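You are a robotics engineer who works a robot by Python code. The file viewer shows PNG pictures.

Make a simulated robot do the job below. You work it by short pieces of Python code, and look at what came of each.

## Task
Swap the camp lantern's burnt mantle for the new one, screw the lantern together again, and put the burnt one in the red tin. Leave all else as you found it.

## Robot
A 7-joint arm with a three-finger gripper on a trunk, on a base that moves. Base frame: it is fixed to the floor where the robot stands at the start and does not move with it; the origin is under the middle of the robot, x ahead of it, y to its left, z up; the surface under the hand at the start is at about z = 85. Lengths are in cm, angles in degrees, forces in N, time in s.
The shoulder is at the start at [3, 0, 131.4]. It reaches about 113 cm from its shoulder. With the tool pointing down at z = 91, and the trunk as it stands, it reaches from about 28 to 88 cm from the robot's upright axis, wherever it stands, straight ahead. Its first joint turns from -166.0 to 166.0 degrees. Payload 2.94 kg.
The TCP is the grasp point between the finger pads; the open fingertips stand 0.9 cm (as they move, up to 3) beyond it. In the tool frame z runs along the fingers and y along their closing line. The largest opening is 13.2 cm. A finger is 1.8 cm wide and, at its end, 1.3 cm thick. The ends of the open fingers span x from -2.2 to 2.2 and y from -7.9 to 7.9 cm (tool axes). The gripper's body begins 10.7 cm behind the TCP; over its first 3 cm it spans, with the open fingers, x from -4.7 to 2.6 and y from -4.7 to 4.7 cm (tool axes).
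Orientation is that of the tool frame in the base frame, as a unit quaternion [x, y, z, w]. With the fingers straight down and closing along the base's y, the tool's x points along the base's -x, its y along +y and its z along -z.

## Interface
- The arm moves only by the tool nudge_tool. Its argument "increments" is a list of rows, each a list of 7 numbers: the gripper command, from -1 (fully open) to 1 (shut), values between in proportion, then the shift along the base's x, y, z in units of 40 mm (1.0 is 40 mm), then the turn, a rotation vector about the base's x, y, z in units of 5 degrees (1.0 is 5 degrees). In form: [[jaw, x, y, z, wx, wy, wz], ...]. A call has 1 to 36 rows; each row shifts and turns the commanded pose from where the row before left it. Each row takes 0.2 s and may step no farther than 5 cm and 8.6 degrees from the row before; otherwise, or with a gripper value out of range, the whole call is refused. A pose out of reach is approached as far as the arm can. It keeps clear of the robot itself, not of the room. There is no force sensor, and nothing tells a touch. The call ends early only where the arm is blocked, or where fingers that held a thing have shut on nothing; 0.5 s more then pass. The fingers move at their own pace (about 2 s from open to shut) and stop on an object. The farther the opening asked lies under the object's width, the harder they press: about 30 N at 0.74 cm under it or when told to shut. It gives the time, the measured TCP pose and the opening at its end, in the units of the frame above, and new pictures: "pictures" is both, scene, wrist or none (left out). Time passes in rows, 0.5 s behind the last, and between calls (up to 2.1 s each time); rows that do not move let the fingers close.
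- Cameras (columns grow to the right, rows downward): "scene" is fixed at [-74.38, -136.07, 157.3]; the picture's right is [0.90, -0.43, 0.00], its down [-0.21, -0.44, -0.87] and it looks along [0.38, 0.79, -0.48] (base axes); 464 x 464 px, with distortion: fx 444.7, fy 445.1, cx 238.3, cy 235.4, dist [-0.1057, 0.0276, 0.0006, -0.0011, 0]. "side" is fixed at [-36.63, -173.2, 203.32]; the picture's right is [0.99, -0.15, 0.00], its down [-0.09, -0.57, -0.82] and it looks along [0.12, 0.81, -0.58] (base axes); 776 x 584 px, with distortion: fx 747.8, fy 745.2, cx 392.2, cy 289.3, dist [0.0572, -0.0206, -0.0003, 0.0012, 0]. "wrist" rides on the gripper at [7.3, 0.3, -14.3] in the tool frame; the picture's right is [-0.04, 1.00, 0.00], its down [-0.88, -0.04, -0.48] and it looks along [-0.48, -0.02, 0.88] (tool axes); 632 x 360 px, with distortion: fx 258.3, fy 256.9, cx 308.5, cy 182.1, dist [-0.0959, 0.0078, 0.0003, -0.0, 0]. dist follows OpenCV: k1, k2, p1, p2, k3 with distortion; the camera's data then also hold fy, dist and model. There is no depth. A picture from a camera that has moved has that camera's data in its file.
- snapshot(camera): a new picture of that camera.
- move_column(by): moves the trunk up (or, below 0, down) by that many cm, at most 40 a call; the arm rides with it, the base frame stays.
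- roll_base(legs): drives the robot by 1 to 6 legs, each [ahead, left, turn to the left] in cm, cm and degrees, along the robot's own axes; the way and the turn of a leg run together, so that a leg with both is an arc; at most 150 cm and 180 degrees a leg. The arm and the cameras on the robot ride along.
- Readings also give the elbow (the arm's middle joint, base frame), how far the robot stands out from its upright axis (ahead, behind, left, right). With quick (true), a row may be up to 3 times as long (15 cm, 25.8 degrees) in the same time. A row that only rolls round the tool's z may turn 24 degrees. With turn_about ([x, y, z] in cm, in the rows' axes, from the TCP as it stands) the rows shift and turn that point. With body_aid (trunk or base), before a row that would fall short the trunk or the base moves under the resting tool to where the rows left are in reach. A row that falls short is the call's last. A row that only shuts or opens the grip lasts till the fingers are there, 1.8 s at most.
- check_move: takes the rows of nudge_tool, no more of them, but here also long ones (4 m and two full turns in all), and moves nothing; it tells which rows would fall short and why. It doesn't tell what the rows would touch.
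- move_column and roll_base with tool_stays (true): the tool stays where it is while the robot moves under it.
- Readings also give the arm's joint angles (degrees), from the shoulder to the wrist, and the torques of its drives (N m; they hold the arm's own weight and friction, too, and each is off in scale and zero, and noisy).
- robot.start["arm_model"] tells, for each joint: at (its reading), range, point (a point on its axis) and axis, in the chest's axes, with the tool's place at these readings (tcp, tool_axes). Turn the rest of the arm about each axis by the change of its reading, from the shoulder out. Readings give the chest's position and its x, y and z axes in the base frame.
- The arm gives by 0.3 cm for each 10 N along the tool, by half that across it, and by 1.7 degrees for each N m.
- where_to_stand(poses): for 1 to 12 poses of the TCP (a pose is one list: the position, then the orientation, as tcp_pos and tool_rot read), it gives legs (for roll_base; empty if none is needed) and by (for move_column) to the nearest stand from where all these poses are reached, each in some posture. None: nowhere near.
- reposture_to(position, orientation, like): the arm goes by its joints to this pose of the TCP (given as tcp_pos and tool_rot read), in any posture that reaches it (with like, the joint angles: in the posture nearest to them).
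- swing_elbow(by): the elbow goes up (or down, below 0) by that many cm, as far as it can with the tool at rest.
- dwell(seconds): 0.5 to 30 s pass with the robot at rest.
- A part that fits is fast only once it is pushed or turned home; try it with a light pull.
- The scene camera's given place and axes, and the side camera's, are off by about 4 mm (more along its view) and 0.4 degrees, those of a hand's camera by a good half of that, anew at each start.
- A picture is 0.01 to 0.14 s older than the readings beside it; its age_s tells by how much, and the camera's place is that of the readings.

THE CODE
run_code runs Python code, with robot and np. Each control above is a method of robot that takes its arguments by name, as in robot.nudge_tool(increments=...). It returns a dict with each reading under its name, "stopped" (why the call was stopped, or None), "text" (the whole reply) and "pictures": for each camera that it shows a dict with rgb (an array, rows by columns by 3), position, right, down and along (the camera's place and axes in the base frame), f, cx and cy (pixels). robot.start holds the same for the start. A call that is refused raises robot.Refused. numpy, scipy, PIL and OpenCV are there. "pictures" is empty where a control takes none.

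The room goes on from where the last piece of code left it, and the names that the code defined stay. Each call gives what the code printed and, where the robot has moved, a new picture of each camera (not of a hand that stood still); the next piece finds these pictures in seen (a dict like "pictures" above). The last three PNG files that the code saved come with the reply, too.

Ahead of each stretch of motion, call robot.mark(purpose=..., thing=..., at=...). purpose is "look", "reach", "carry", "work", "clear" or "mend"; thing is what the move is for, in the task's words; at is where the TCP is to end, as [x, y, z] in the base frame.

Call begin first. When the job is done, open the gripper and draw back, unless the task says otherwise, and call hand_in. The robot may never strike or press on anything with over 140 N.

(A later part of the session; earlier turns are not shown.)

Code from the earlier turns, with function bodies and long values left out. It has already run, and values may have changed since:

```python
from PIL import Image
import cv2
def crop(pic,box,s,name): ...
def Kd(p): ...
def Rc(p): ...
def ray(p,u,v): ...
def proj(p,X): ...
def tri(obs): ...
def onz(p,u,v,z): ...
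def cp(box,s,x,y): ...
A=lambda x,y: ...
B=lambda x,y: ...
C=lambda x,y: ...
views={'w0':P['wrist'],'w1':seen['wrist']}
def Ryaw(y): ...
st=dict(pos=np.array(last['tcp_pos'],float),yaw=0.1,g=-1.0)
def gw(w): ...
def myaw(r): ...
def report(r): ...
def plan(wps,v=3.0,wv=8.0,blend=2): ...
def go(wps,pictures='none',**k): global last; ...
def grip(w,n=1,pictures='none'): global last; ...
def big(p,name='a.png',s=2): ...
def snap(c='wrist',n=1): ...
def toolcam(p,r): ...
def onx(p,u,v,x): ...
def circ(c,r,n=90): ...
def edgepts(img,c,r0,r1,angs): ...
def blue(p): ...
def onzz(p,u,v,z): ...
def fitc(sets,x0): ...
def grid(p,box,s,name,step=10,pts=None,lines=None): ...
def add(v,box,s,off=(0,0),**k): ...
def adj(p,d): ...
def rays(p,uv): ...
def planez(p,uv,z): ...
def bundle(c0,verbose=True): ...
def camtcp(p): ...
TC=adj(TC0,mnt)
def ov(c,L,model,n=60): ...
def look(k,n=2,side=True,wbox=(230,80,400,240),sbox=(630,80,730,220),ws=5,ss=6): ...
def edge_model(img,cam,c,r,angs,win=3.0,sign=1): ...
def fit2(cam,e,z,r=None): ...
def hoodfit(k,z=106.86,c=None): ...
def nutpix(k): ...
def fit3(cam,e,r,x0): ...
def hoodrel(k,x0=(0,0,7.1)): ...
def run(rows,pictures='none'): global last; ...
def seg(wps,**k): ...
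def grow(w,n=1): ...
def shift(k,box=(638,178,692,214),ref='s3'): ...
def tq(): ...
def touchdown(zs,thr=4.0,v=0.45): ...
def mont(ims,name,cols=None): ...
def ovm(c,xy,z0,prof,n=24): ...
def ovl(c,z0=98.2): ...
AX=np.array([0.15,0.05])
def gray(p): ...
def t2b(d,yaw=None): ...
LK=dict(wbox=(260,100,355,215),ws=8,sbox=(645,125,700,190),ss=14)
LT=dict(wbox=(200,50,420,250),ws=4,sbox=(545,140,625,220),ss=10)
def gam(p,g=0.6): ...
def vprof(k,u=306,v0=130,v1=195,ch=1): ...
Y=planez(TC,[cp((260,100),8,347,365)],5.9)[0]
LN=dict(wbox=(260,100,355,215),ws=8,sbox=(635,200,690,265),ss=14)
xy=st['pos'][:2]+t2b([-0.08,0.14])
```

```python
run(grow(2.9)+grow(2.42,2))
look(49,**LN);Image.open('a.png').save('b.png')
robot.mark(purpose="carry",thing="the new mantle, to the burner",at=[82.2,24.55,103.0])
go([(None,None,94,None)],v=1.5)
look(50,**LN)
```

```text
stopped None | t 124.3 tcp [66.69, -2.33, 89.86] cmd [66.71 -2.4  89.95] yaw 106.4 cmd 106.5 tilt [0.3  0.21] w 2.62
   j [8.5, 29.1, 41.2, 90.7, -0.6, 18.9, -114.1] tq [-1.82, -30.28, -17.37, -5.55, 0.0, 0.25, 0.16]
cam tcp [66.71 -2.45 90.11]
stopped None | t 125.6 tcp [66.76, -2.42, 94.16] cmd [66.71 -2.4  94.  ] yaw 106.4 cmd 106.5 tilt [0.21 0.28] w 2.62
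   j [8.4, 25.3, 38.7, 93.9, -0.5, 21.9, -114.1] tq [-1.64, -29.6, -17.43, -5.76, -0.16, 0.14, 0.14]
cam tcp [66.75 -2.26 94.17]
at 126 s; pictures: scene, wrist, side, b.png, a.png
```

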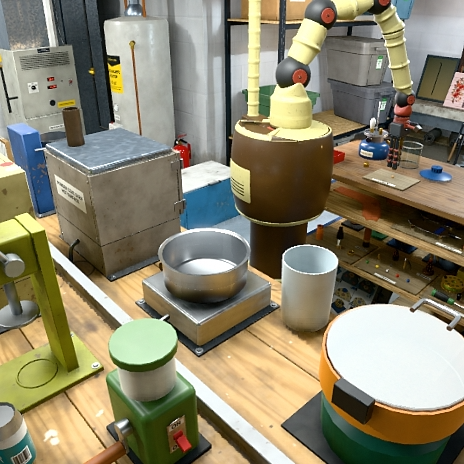

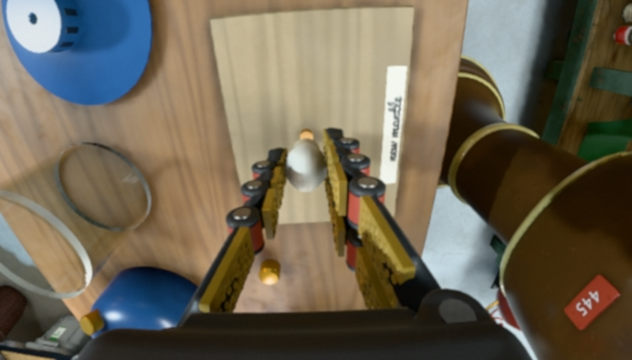

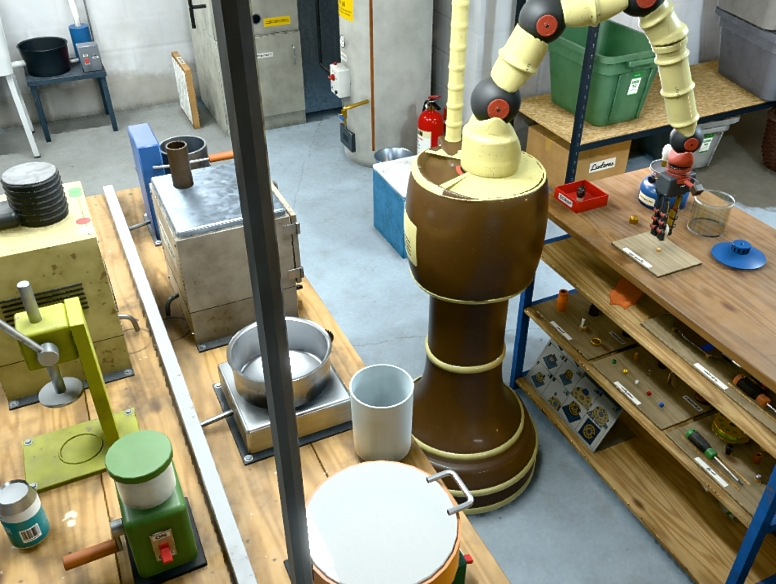

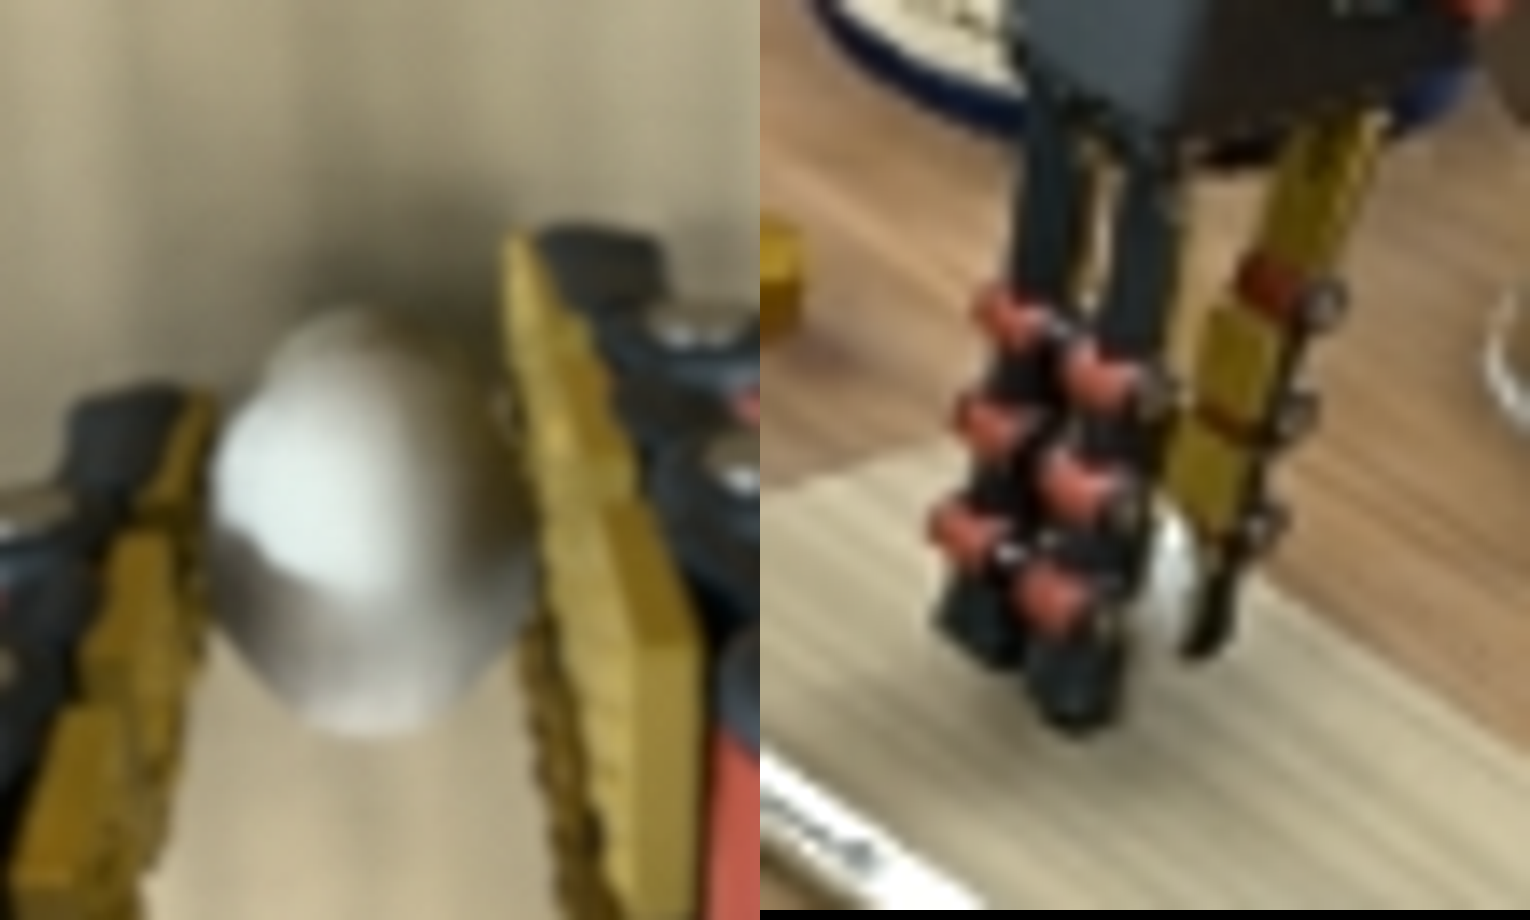

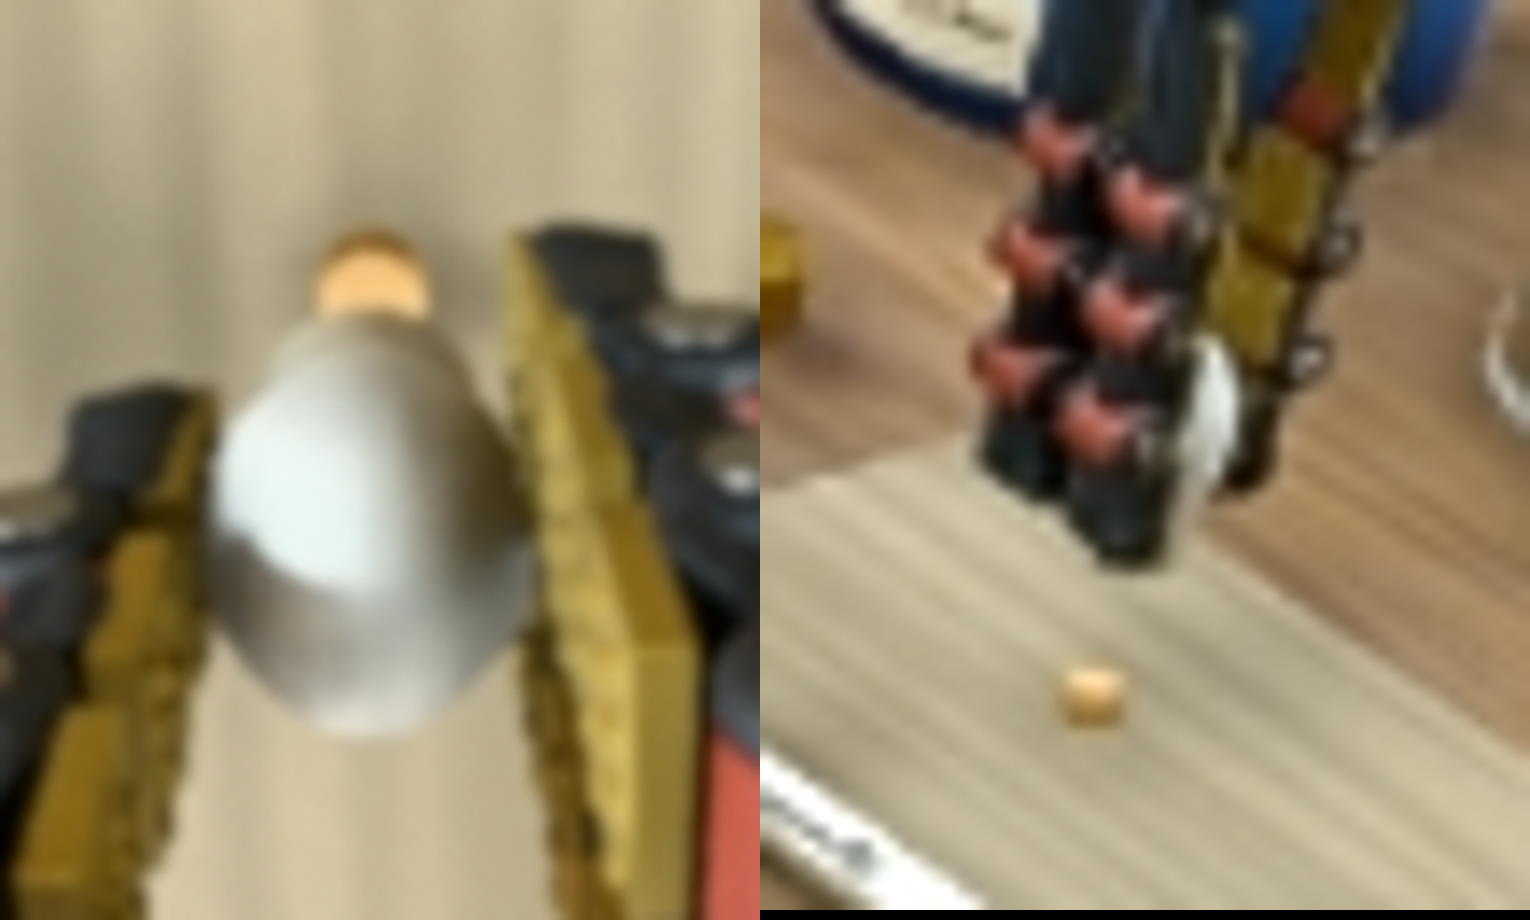

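```python
go([(70,3,104,None),(81.5,19.5,108.5,None),(82.2,24.5,107,None,None,2),(82.2,24.55,105.2,None,None,1)],v=3.4)
look(51,**LK)
def relshift(k,ref,box,mask=None,motion=cv2.MOTION_AFFINE):
    g=lambda p:cv2.cvtColor(p['rgb'],cv2.COLOR_RGB2GRAY).astype(np.float32)[box[1]:box[3],box[0]:box[2]]
    cc,M=cv2.findTransformECC(g(views[ref]),g(views[k]),np.eye(2,3,dtype=np.float32),motion,(3,200,1e-6),None,1)
    c=np.array([(box[2]-box[0])/2,(box[3]-box[1])/2]);return (M@[*c,1]-c).round(2),round(cc,3)
print(relshift('w51','w40',(292,118,322,136),motion=cv2.MOTION_TRANSLATION),relshift('w51','w40',(245,65,370,122)))
mont([grid(views[k],(240,62,380,320),5,None) for k in('w40','w51')],'b.png')
```

```text
stopped None | t 129.7 tcp [82.14, 24.45, 105.42] cmd [ 82.2   24.55 105.2 ] yaw 106.3 cmd 106.5 tilt [-0.02  0.16] w 2.62
   j [-16.2, 36.2, 24.1, 71.8, 0.0, 47.7, -89.9] tq [-1.5, -36.81, -22.28, -10.48, -0.07, 0.05, 0.2]
cam tcp [ 82.11  24.48 105.36]
(array([-0.29,  1.44]), 0.911) (array([-0.72,  1.27]), 0.973)
at 130 s; pictures: scene, wrist, side, a.png, b.png
```

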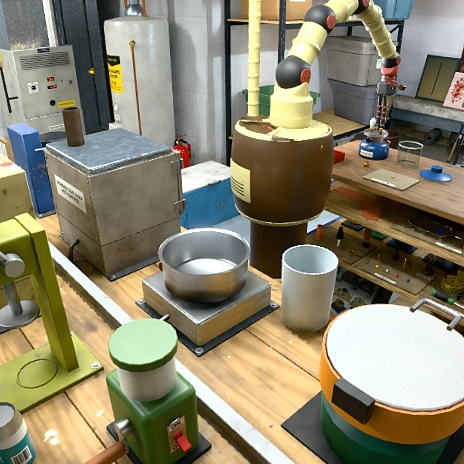

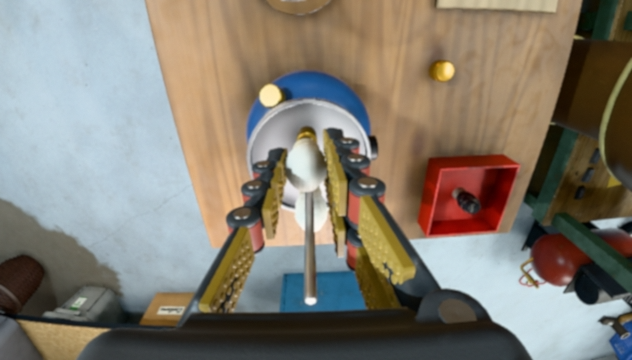

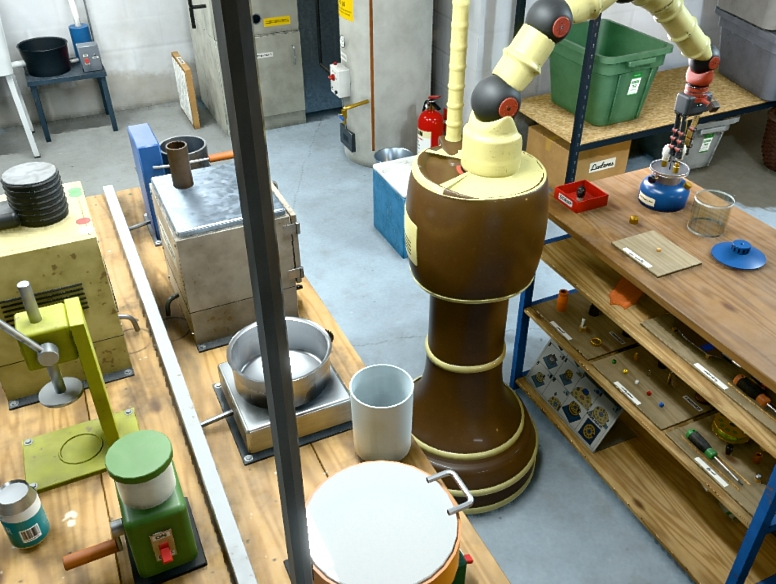

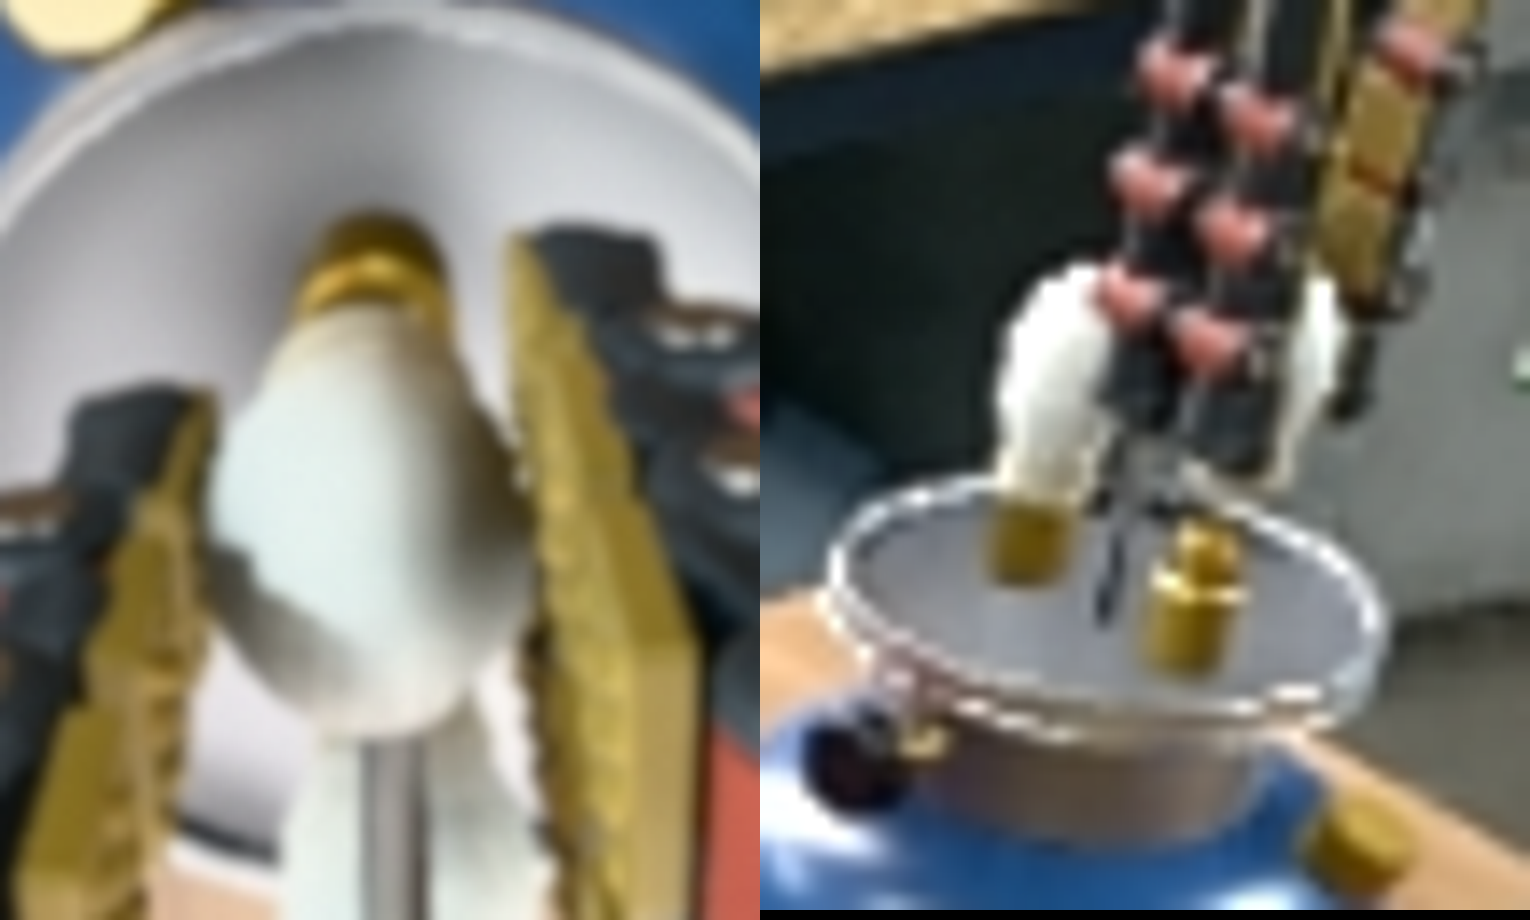

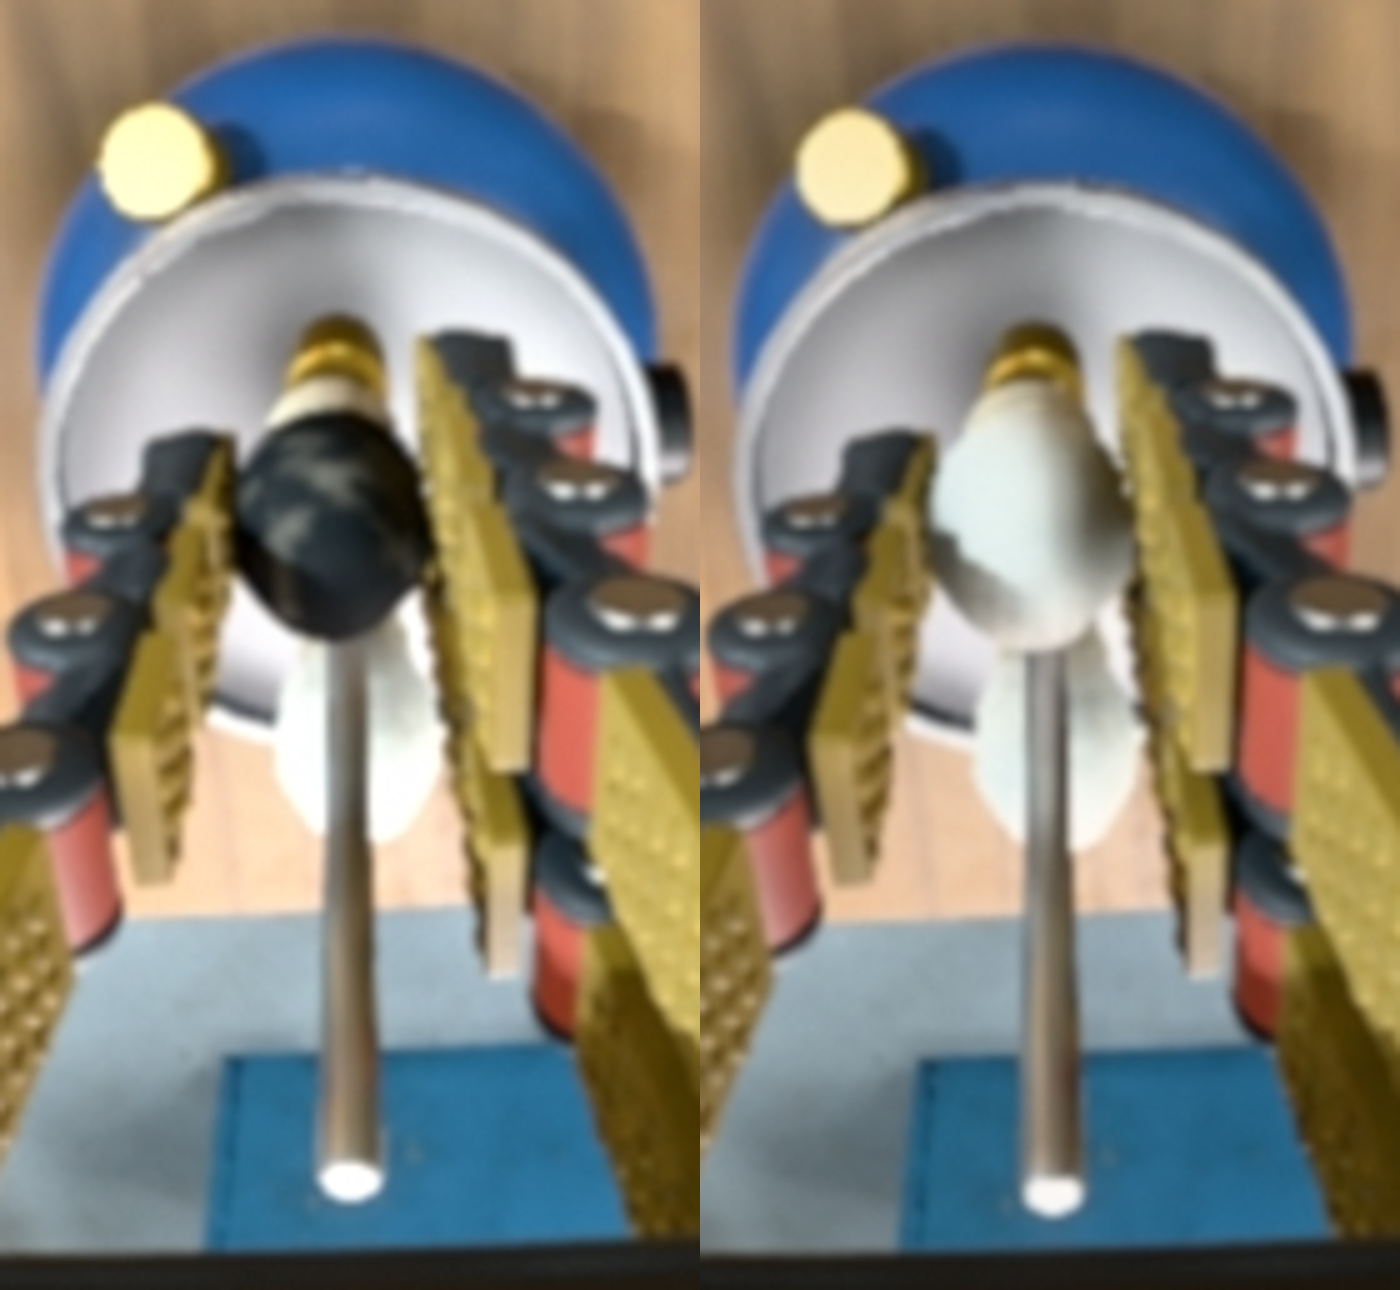

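```python
robot.mark(purpose="work",thing="press the new mantle onto the burner",at=[82.2,24.62,102.9])
xy=st['pos'][:2]+t2b([-0.08,-0.01]);t0=tq()
go([(xy[0],xy[1],104.5,None),(None,None,103.55,None,None,0.2)],v=0.35,blend=1);print(tq()-t0)
look(52,**LK);print(relshift('w52','w39',(245,65,370,122)))
```

```text
stopped None | t 131.6 tcp [82.24, 24.49, 103.63] cmd [ 82.19  24.63 103.55] yaw 106.3 cmd 106.5 tilt [0.3  0.21] w 2.62
   j [-16.3, 37.7, 24.4, 71.0, 0.0, 46.8, -89.9] tq [-1.42, -36.54, -23.52, -11.3, -0.19, -0.66, 0.16]
-1.789999999999992
cam tcp [ 82.18  24.65 103.7 ]
(array([-0.13,  0.84]), 0.995)
at 132 s; pictures: scene, wrist, side, a.png
```

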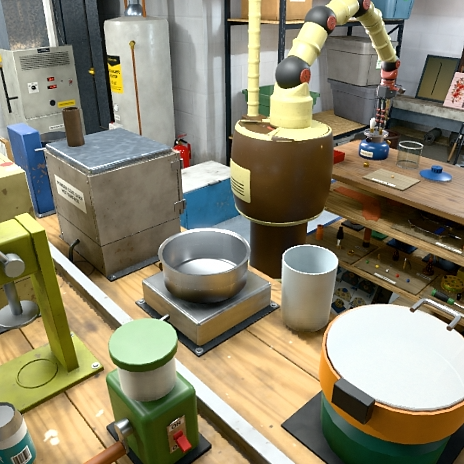

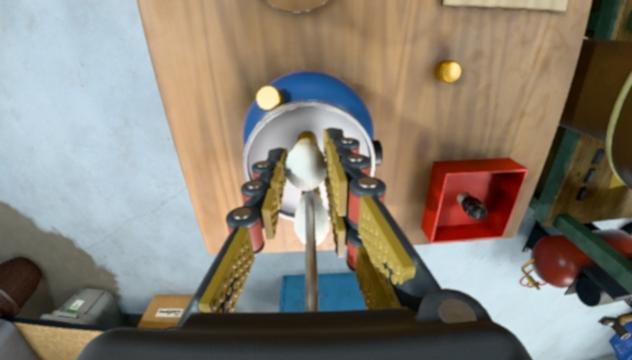

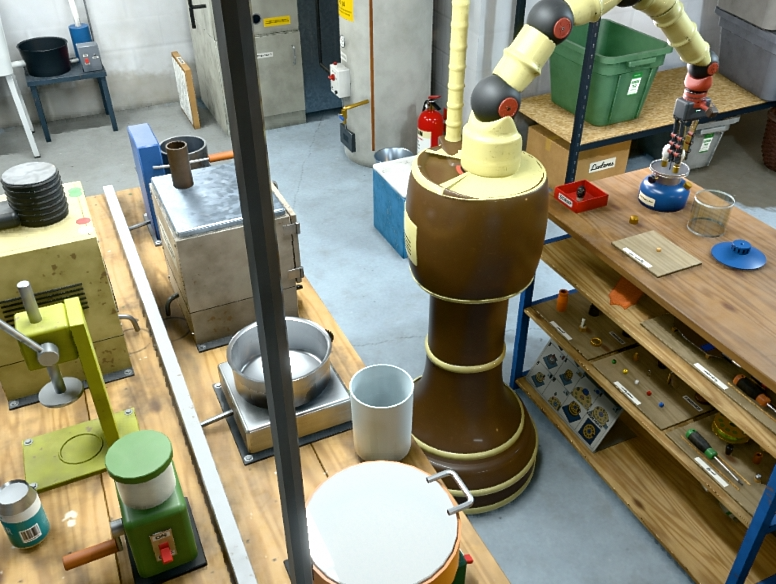

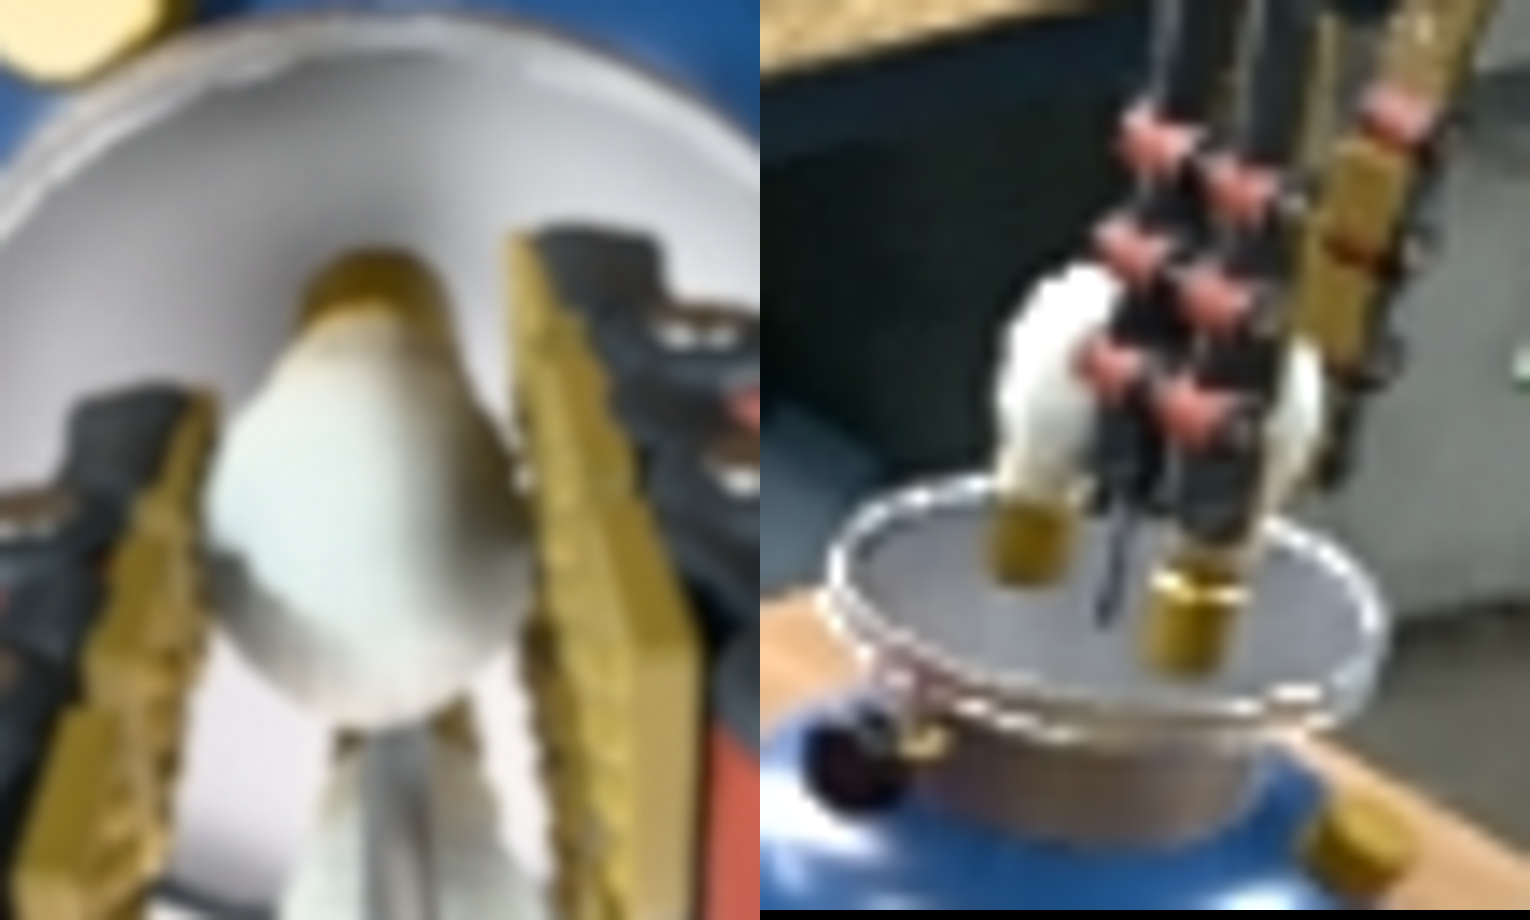

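```python
go([(None,None,103.0,None)],v=0.2,blend=1);print(tq()-t0)
look(53,**LK);print(relshift('w53','w38',(245,65,370,122)));Image.open('a.png').save('b.png')
if tq()-t0<7:
    go([(None,None,102.7,None)],v=0.15,blend=1);print(tq()-t0)
    look(54,**LK);print(relshift('w54','w38',(245,65,370,122)))
```

```text
stopped None | t 132.5 tcp [82.2, 24.49, 103.16] cmd [ 82.19  24.63 103.  ] yaw 106.3 cmd 106.5 tilt [0.14 0.18] w 2.62
   j [-16.3, 38.1, 24.6, 70.9, -0.1, 46.4, -89.8] tq [-1.56, -37.53, -22.56, -11.7, 0.22, -0.67, 0.17]
-2.219999999999999
cam tcp [ 82.14  24.74 103.22]
(array([-0.22,  0.34]), 0.987)
stopped None | t 133.3 tcp [82.23, 24.64, 102.9] cmd [ 82.19  24.63 102.7 ] yaw 106.3 cmd 106.5 tilt [0.14 0.18] w 2.62
   j [-16.4, 38.3, 24.6, 70.8, -0.1, 46.2, -89.7] tq [-1.57, -36.47, -21.7, -11.26, -0.01, -0.85, 0.31]
0.14000000000000057
cam tcp [ 82.26  24.57 103.04]
(array([-0.31,  0.35]), 0.983)
at 133 s; pictures: scene, wrist, side, b.png, a.png
```

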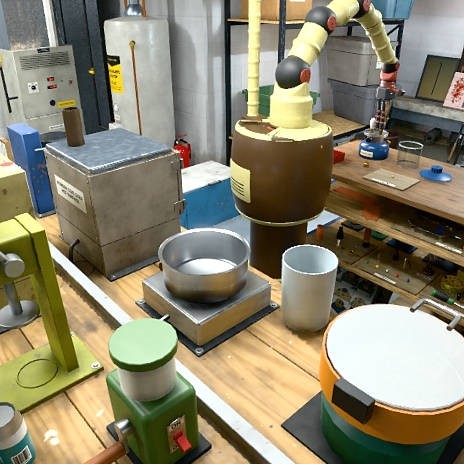

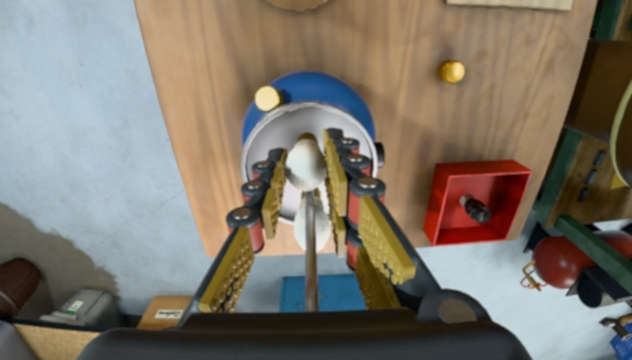

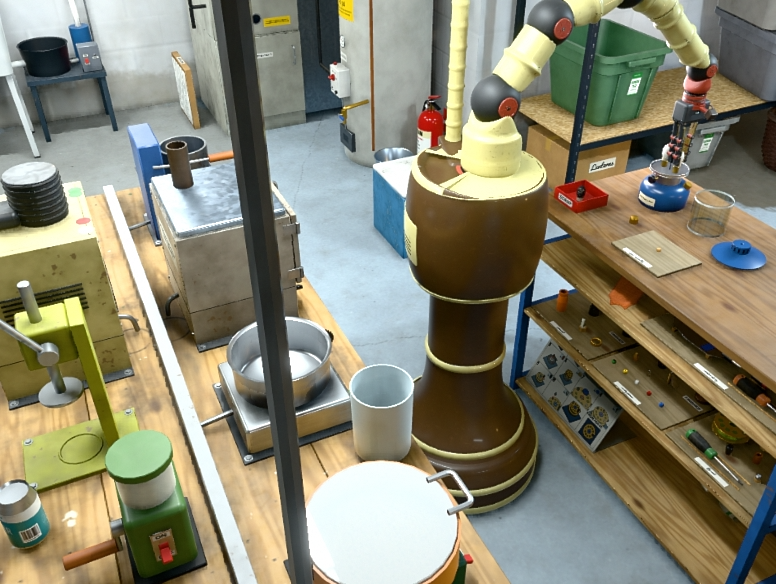

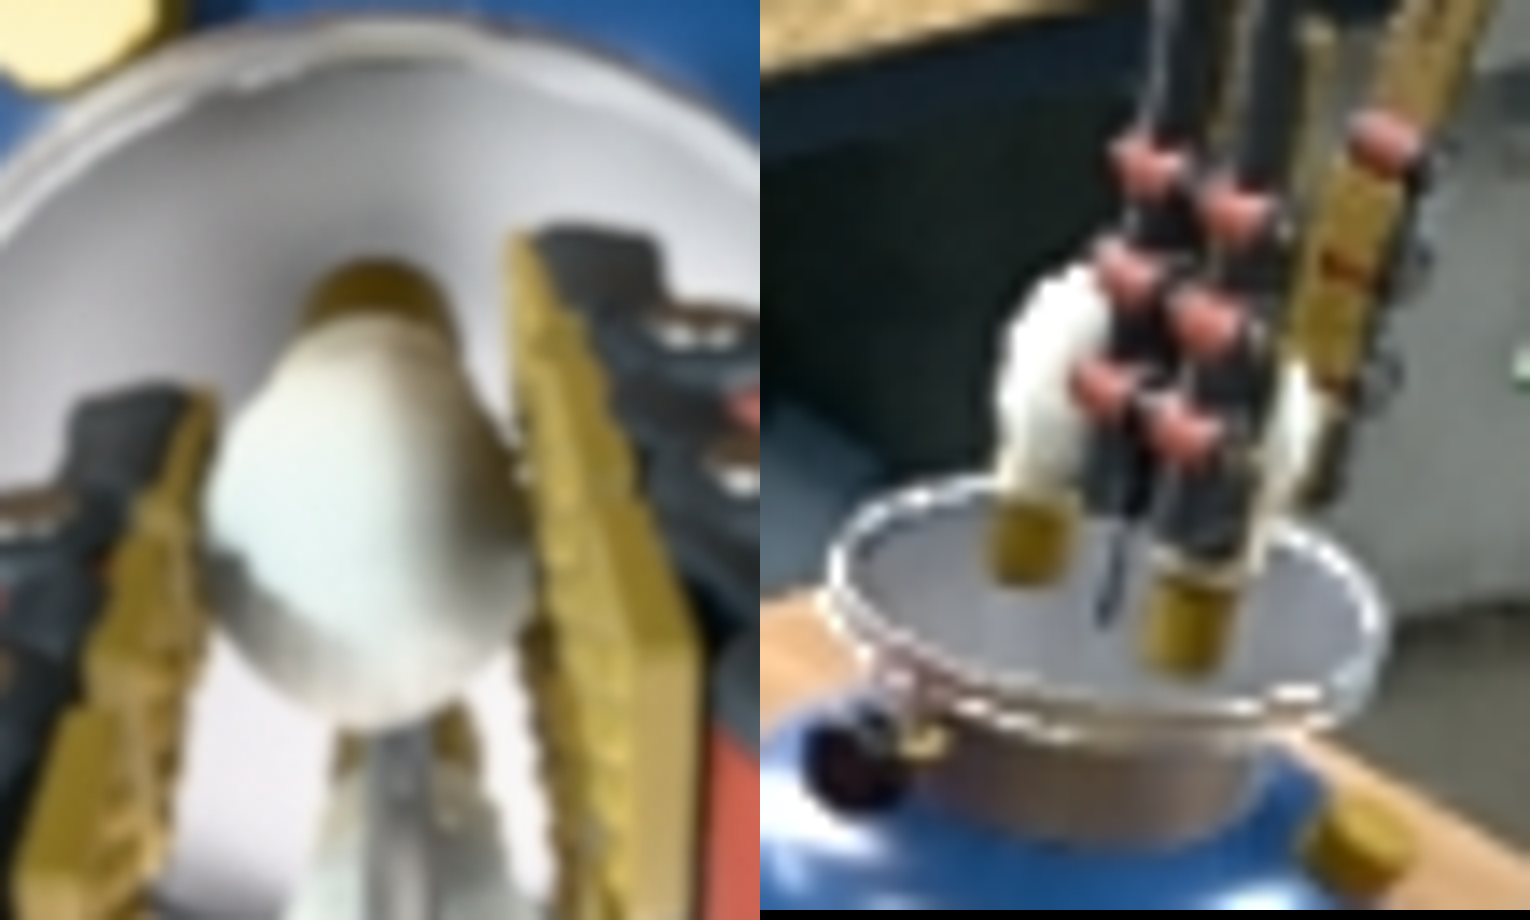

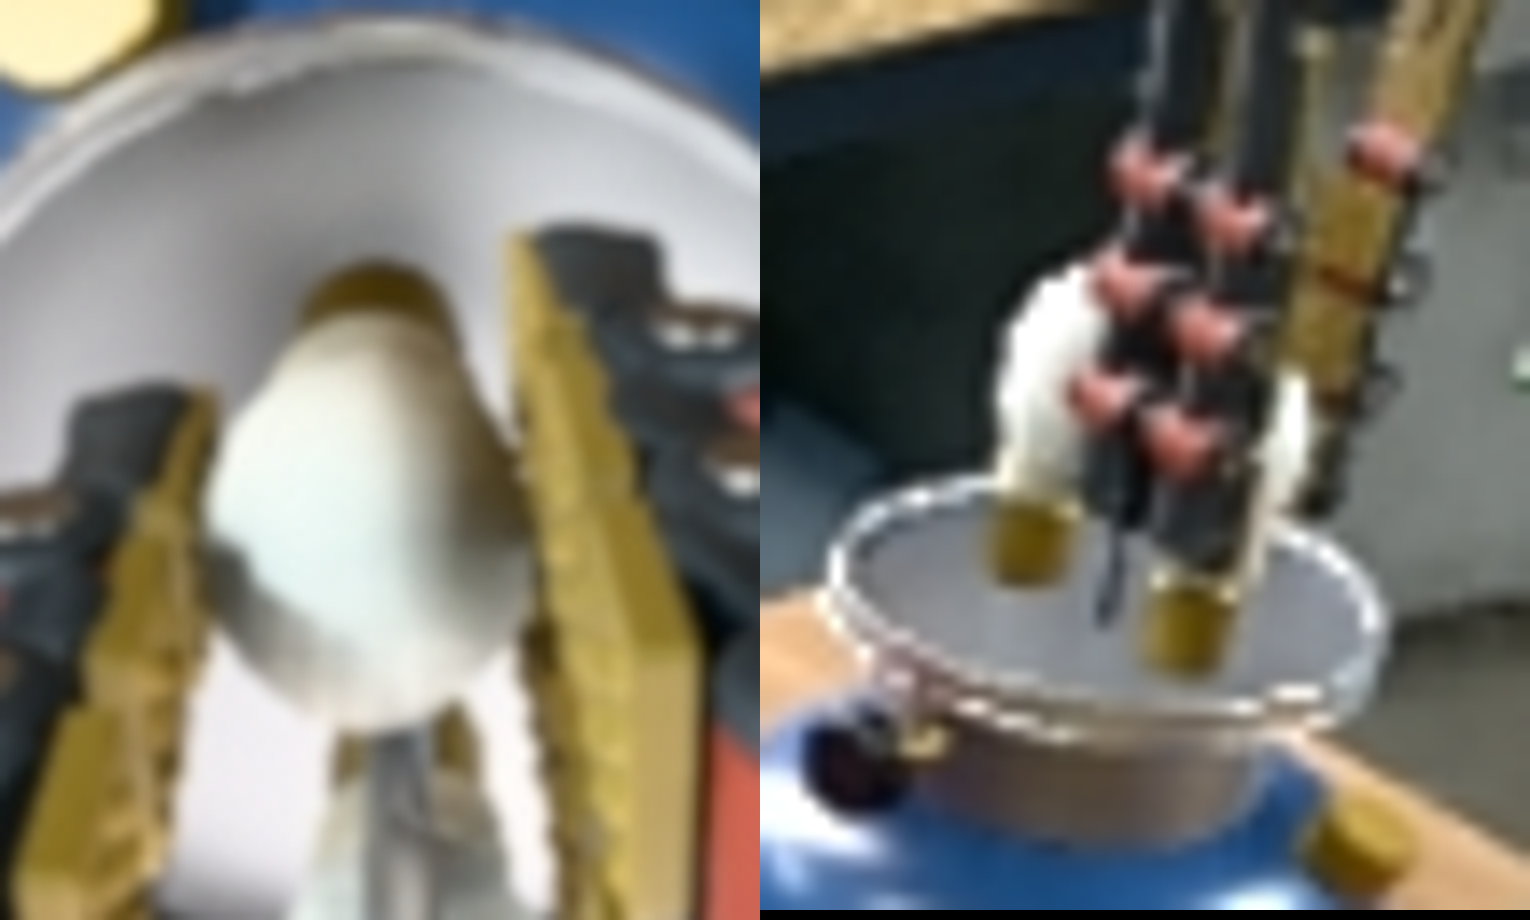

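```python
go([(None,None,102.35,None)],v=0.15,blend=1);print(tq()-t0)
look(55,**LK);print(relshift('w55','w54',(245,65,370,122)),relshift('s55','s54',(665,125,695,160),motion=cv2.MOTION_TRANSLATION),relshift('s54','s53',(665,125,695,160),motion=cv2.MOTION_TRANSLATION),relshift('s39','s38',(665,125,695,160),motion=cv2.MOTION_TRANSLATION))
```

```text
stopped None | t 134.3 tcp [82.14, 24.68, 102.81] cmd [ 82.19  24.63 102.35] yaw 106.3 cmd 106.5 tilt [0.14 0.18] w 2.62
   j [-16.4, 38.7, 24.6, 70.5, -0.1, 46.3, -89.7] tq [-1.25, -34.12, -21.73, -11.77, 0.04, -1.59, 0.18]
1.950000000000017
cam tcp [ 82.15  24.74 102.85]
(array([ 0.09, -0.13]), 0.993) (array([-0.14,  0.21]), 0.974) (array([-0.3 ,  0.55]), 0.957) (array([ 0.58, -1.37]), 0.92)
at 134 s; pictures: scene, wrist, side, a.png
```

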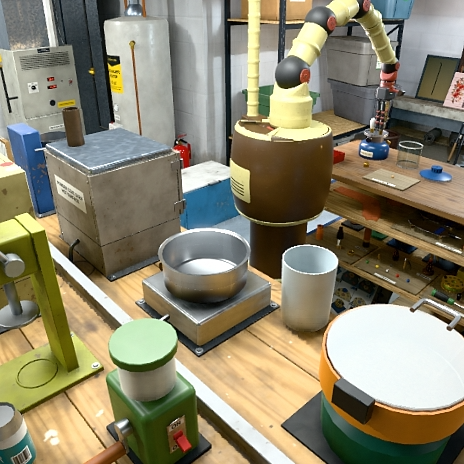

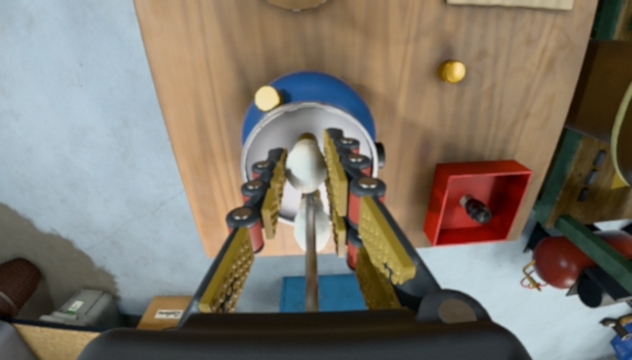

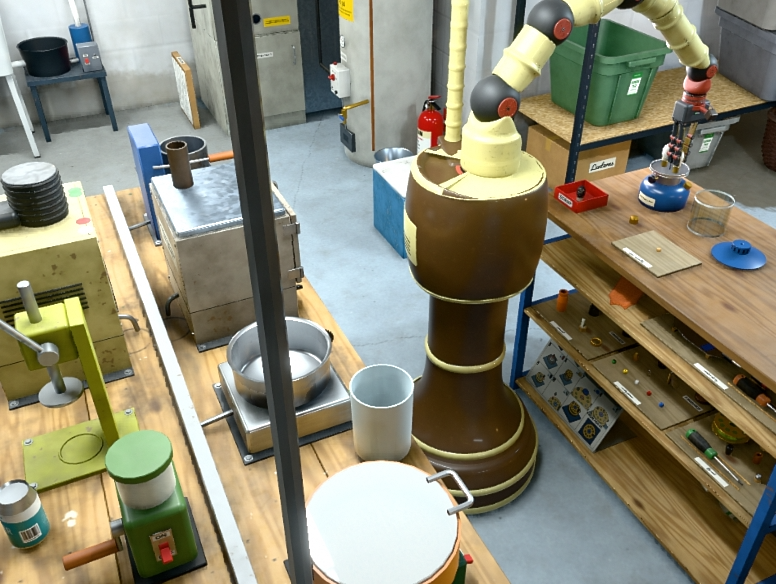

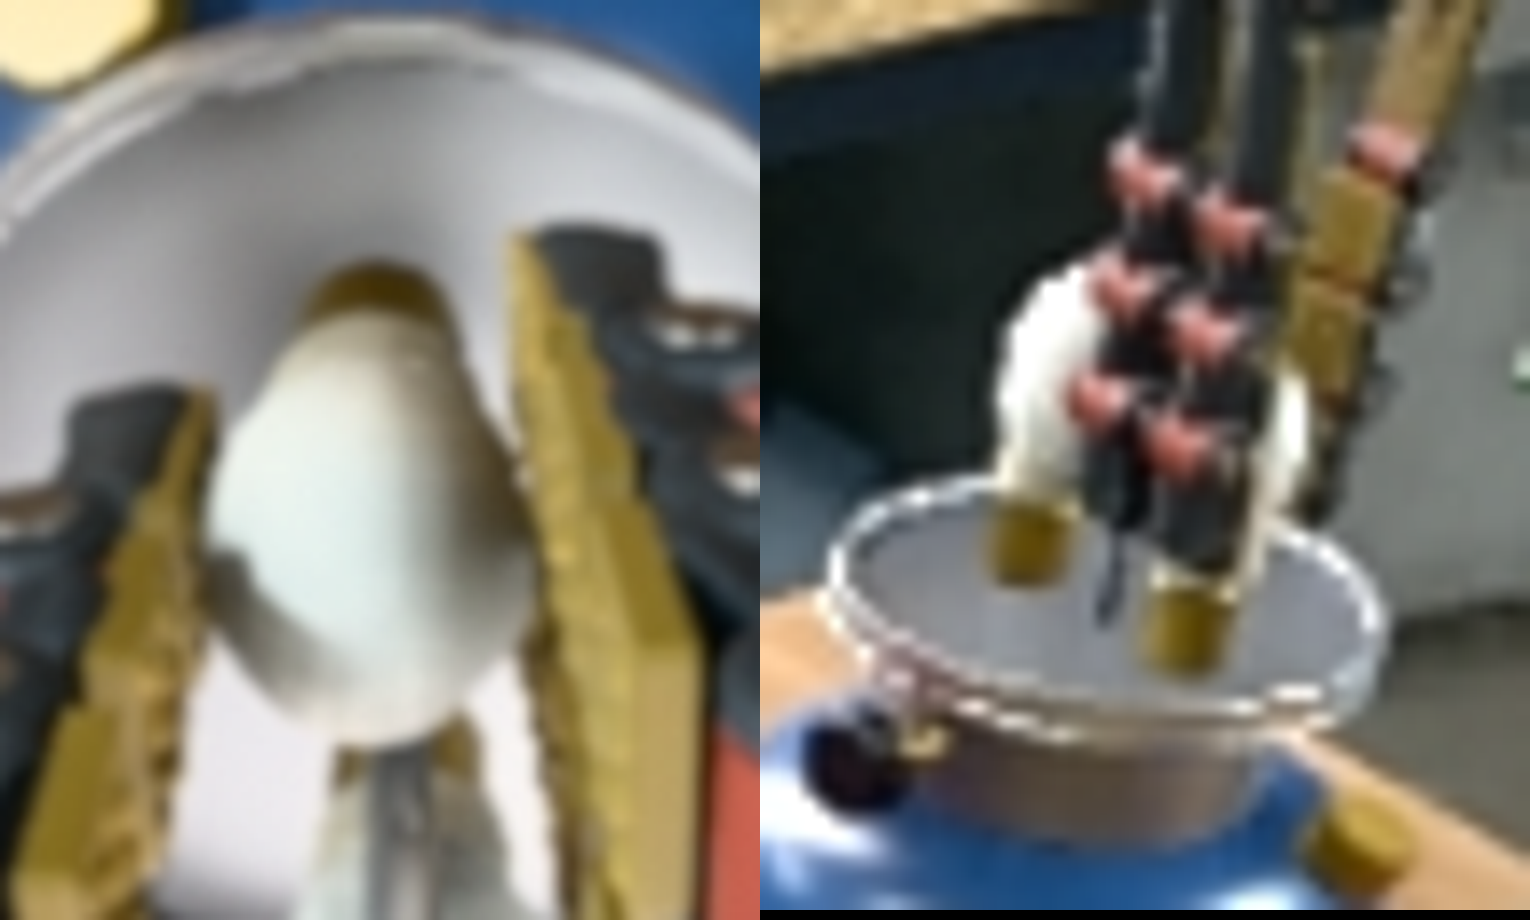

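```python
go([(82.13,24.61,102.88,None)],v=0.15,blend=1);print(tq()-t0)
look(56,n=4,**LK);print(relshift('w56','w55',(245,65,370,122)),relshift('s56','s55',(665,125,695,160),motion=cv2.MOTION_TRANSLATION),relshift('s56','s54',(665,125,695,160),motion=cv2.MOTION_TRANSLATION),shift('s56'))
mont([grid(views[k],(664,145,690,178),14,None) for k in('s38','s53','s54','s55','s56')],'b.png')
```

```text
stopped None | t 135.4 tcp [82.0, 24.53, 102.97] cmd [ 82.13  24.61 102.88] yaw 106.4 cmd 106.5 tilt [-0.02  0.16] w 2.62
   j [-16.3, 37.8, 24.8, 71.3, -0.1, 45.8, -89.8] tq [-0.75, -36.88, -21.37, -10.03, 0.06, 0.1, 0.2]
1.2900000000000063
cam tcp [ 82.09  24.7  102.99]
(array([-0.71,  0.11]), 0.992) (array([-0.01, -0.29]), 0.974) (array([-0.13, -0.07]), 0.975) [-0.12  0.05]
at 135 s; pictures: scene, wrist, side, a.png, b.png
```

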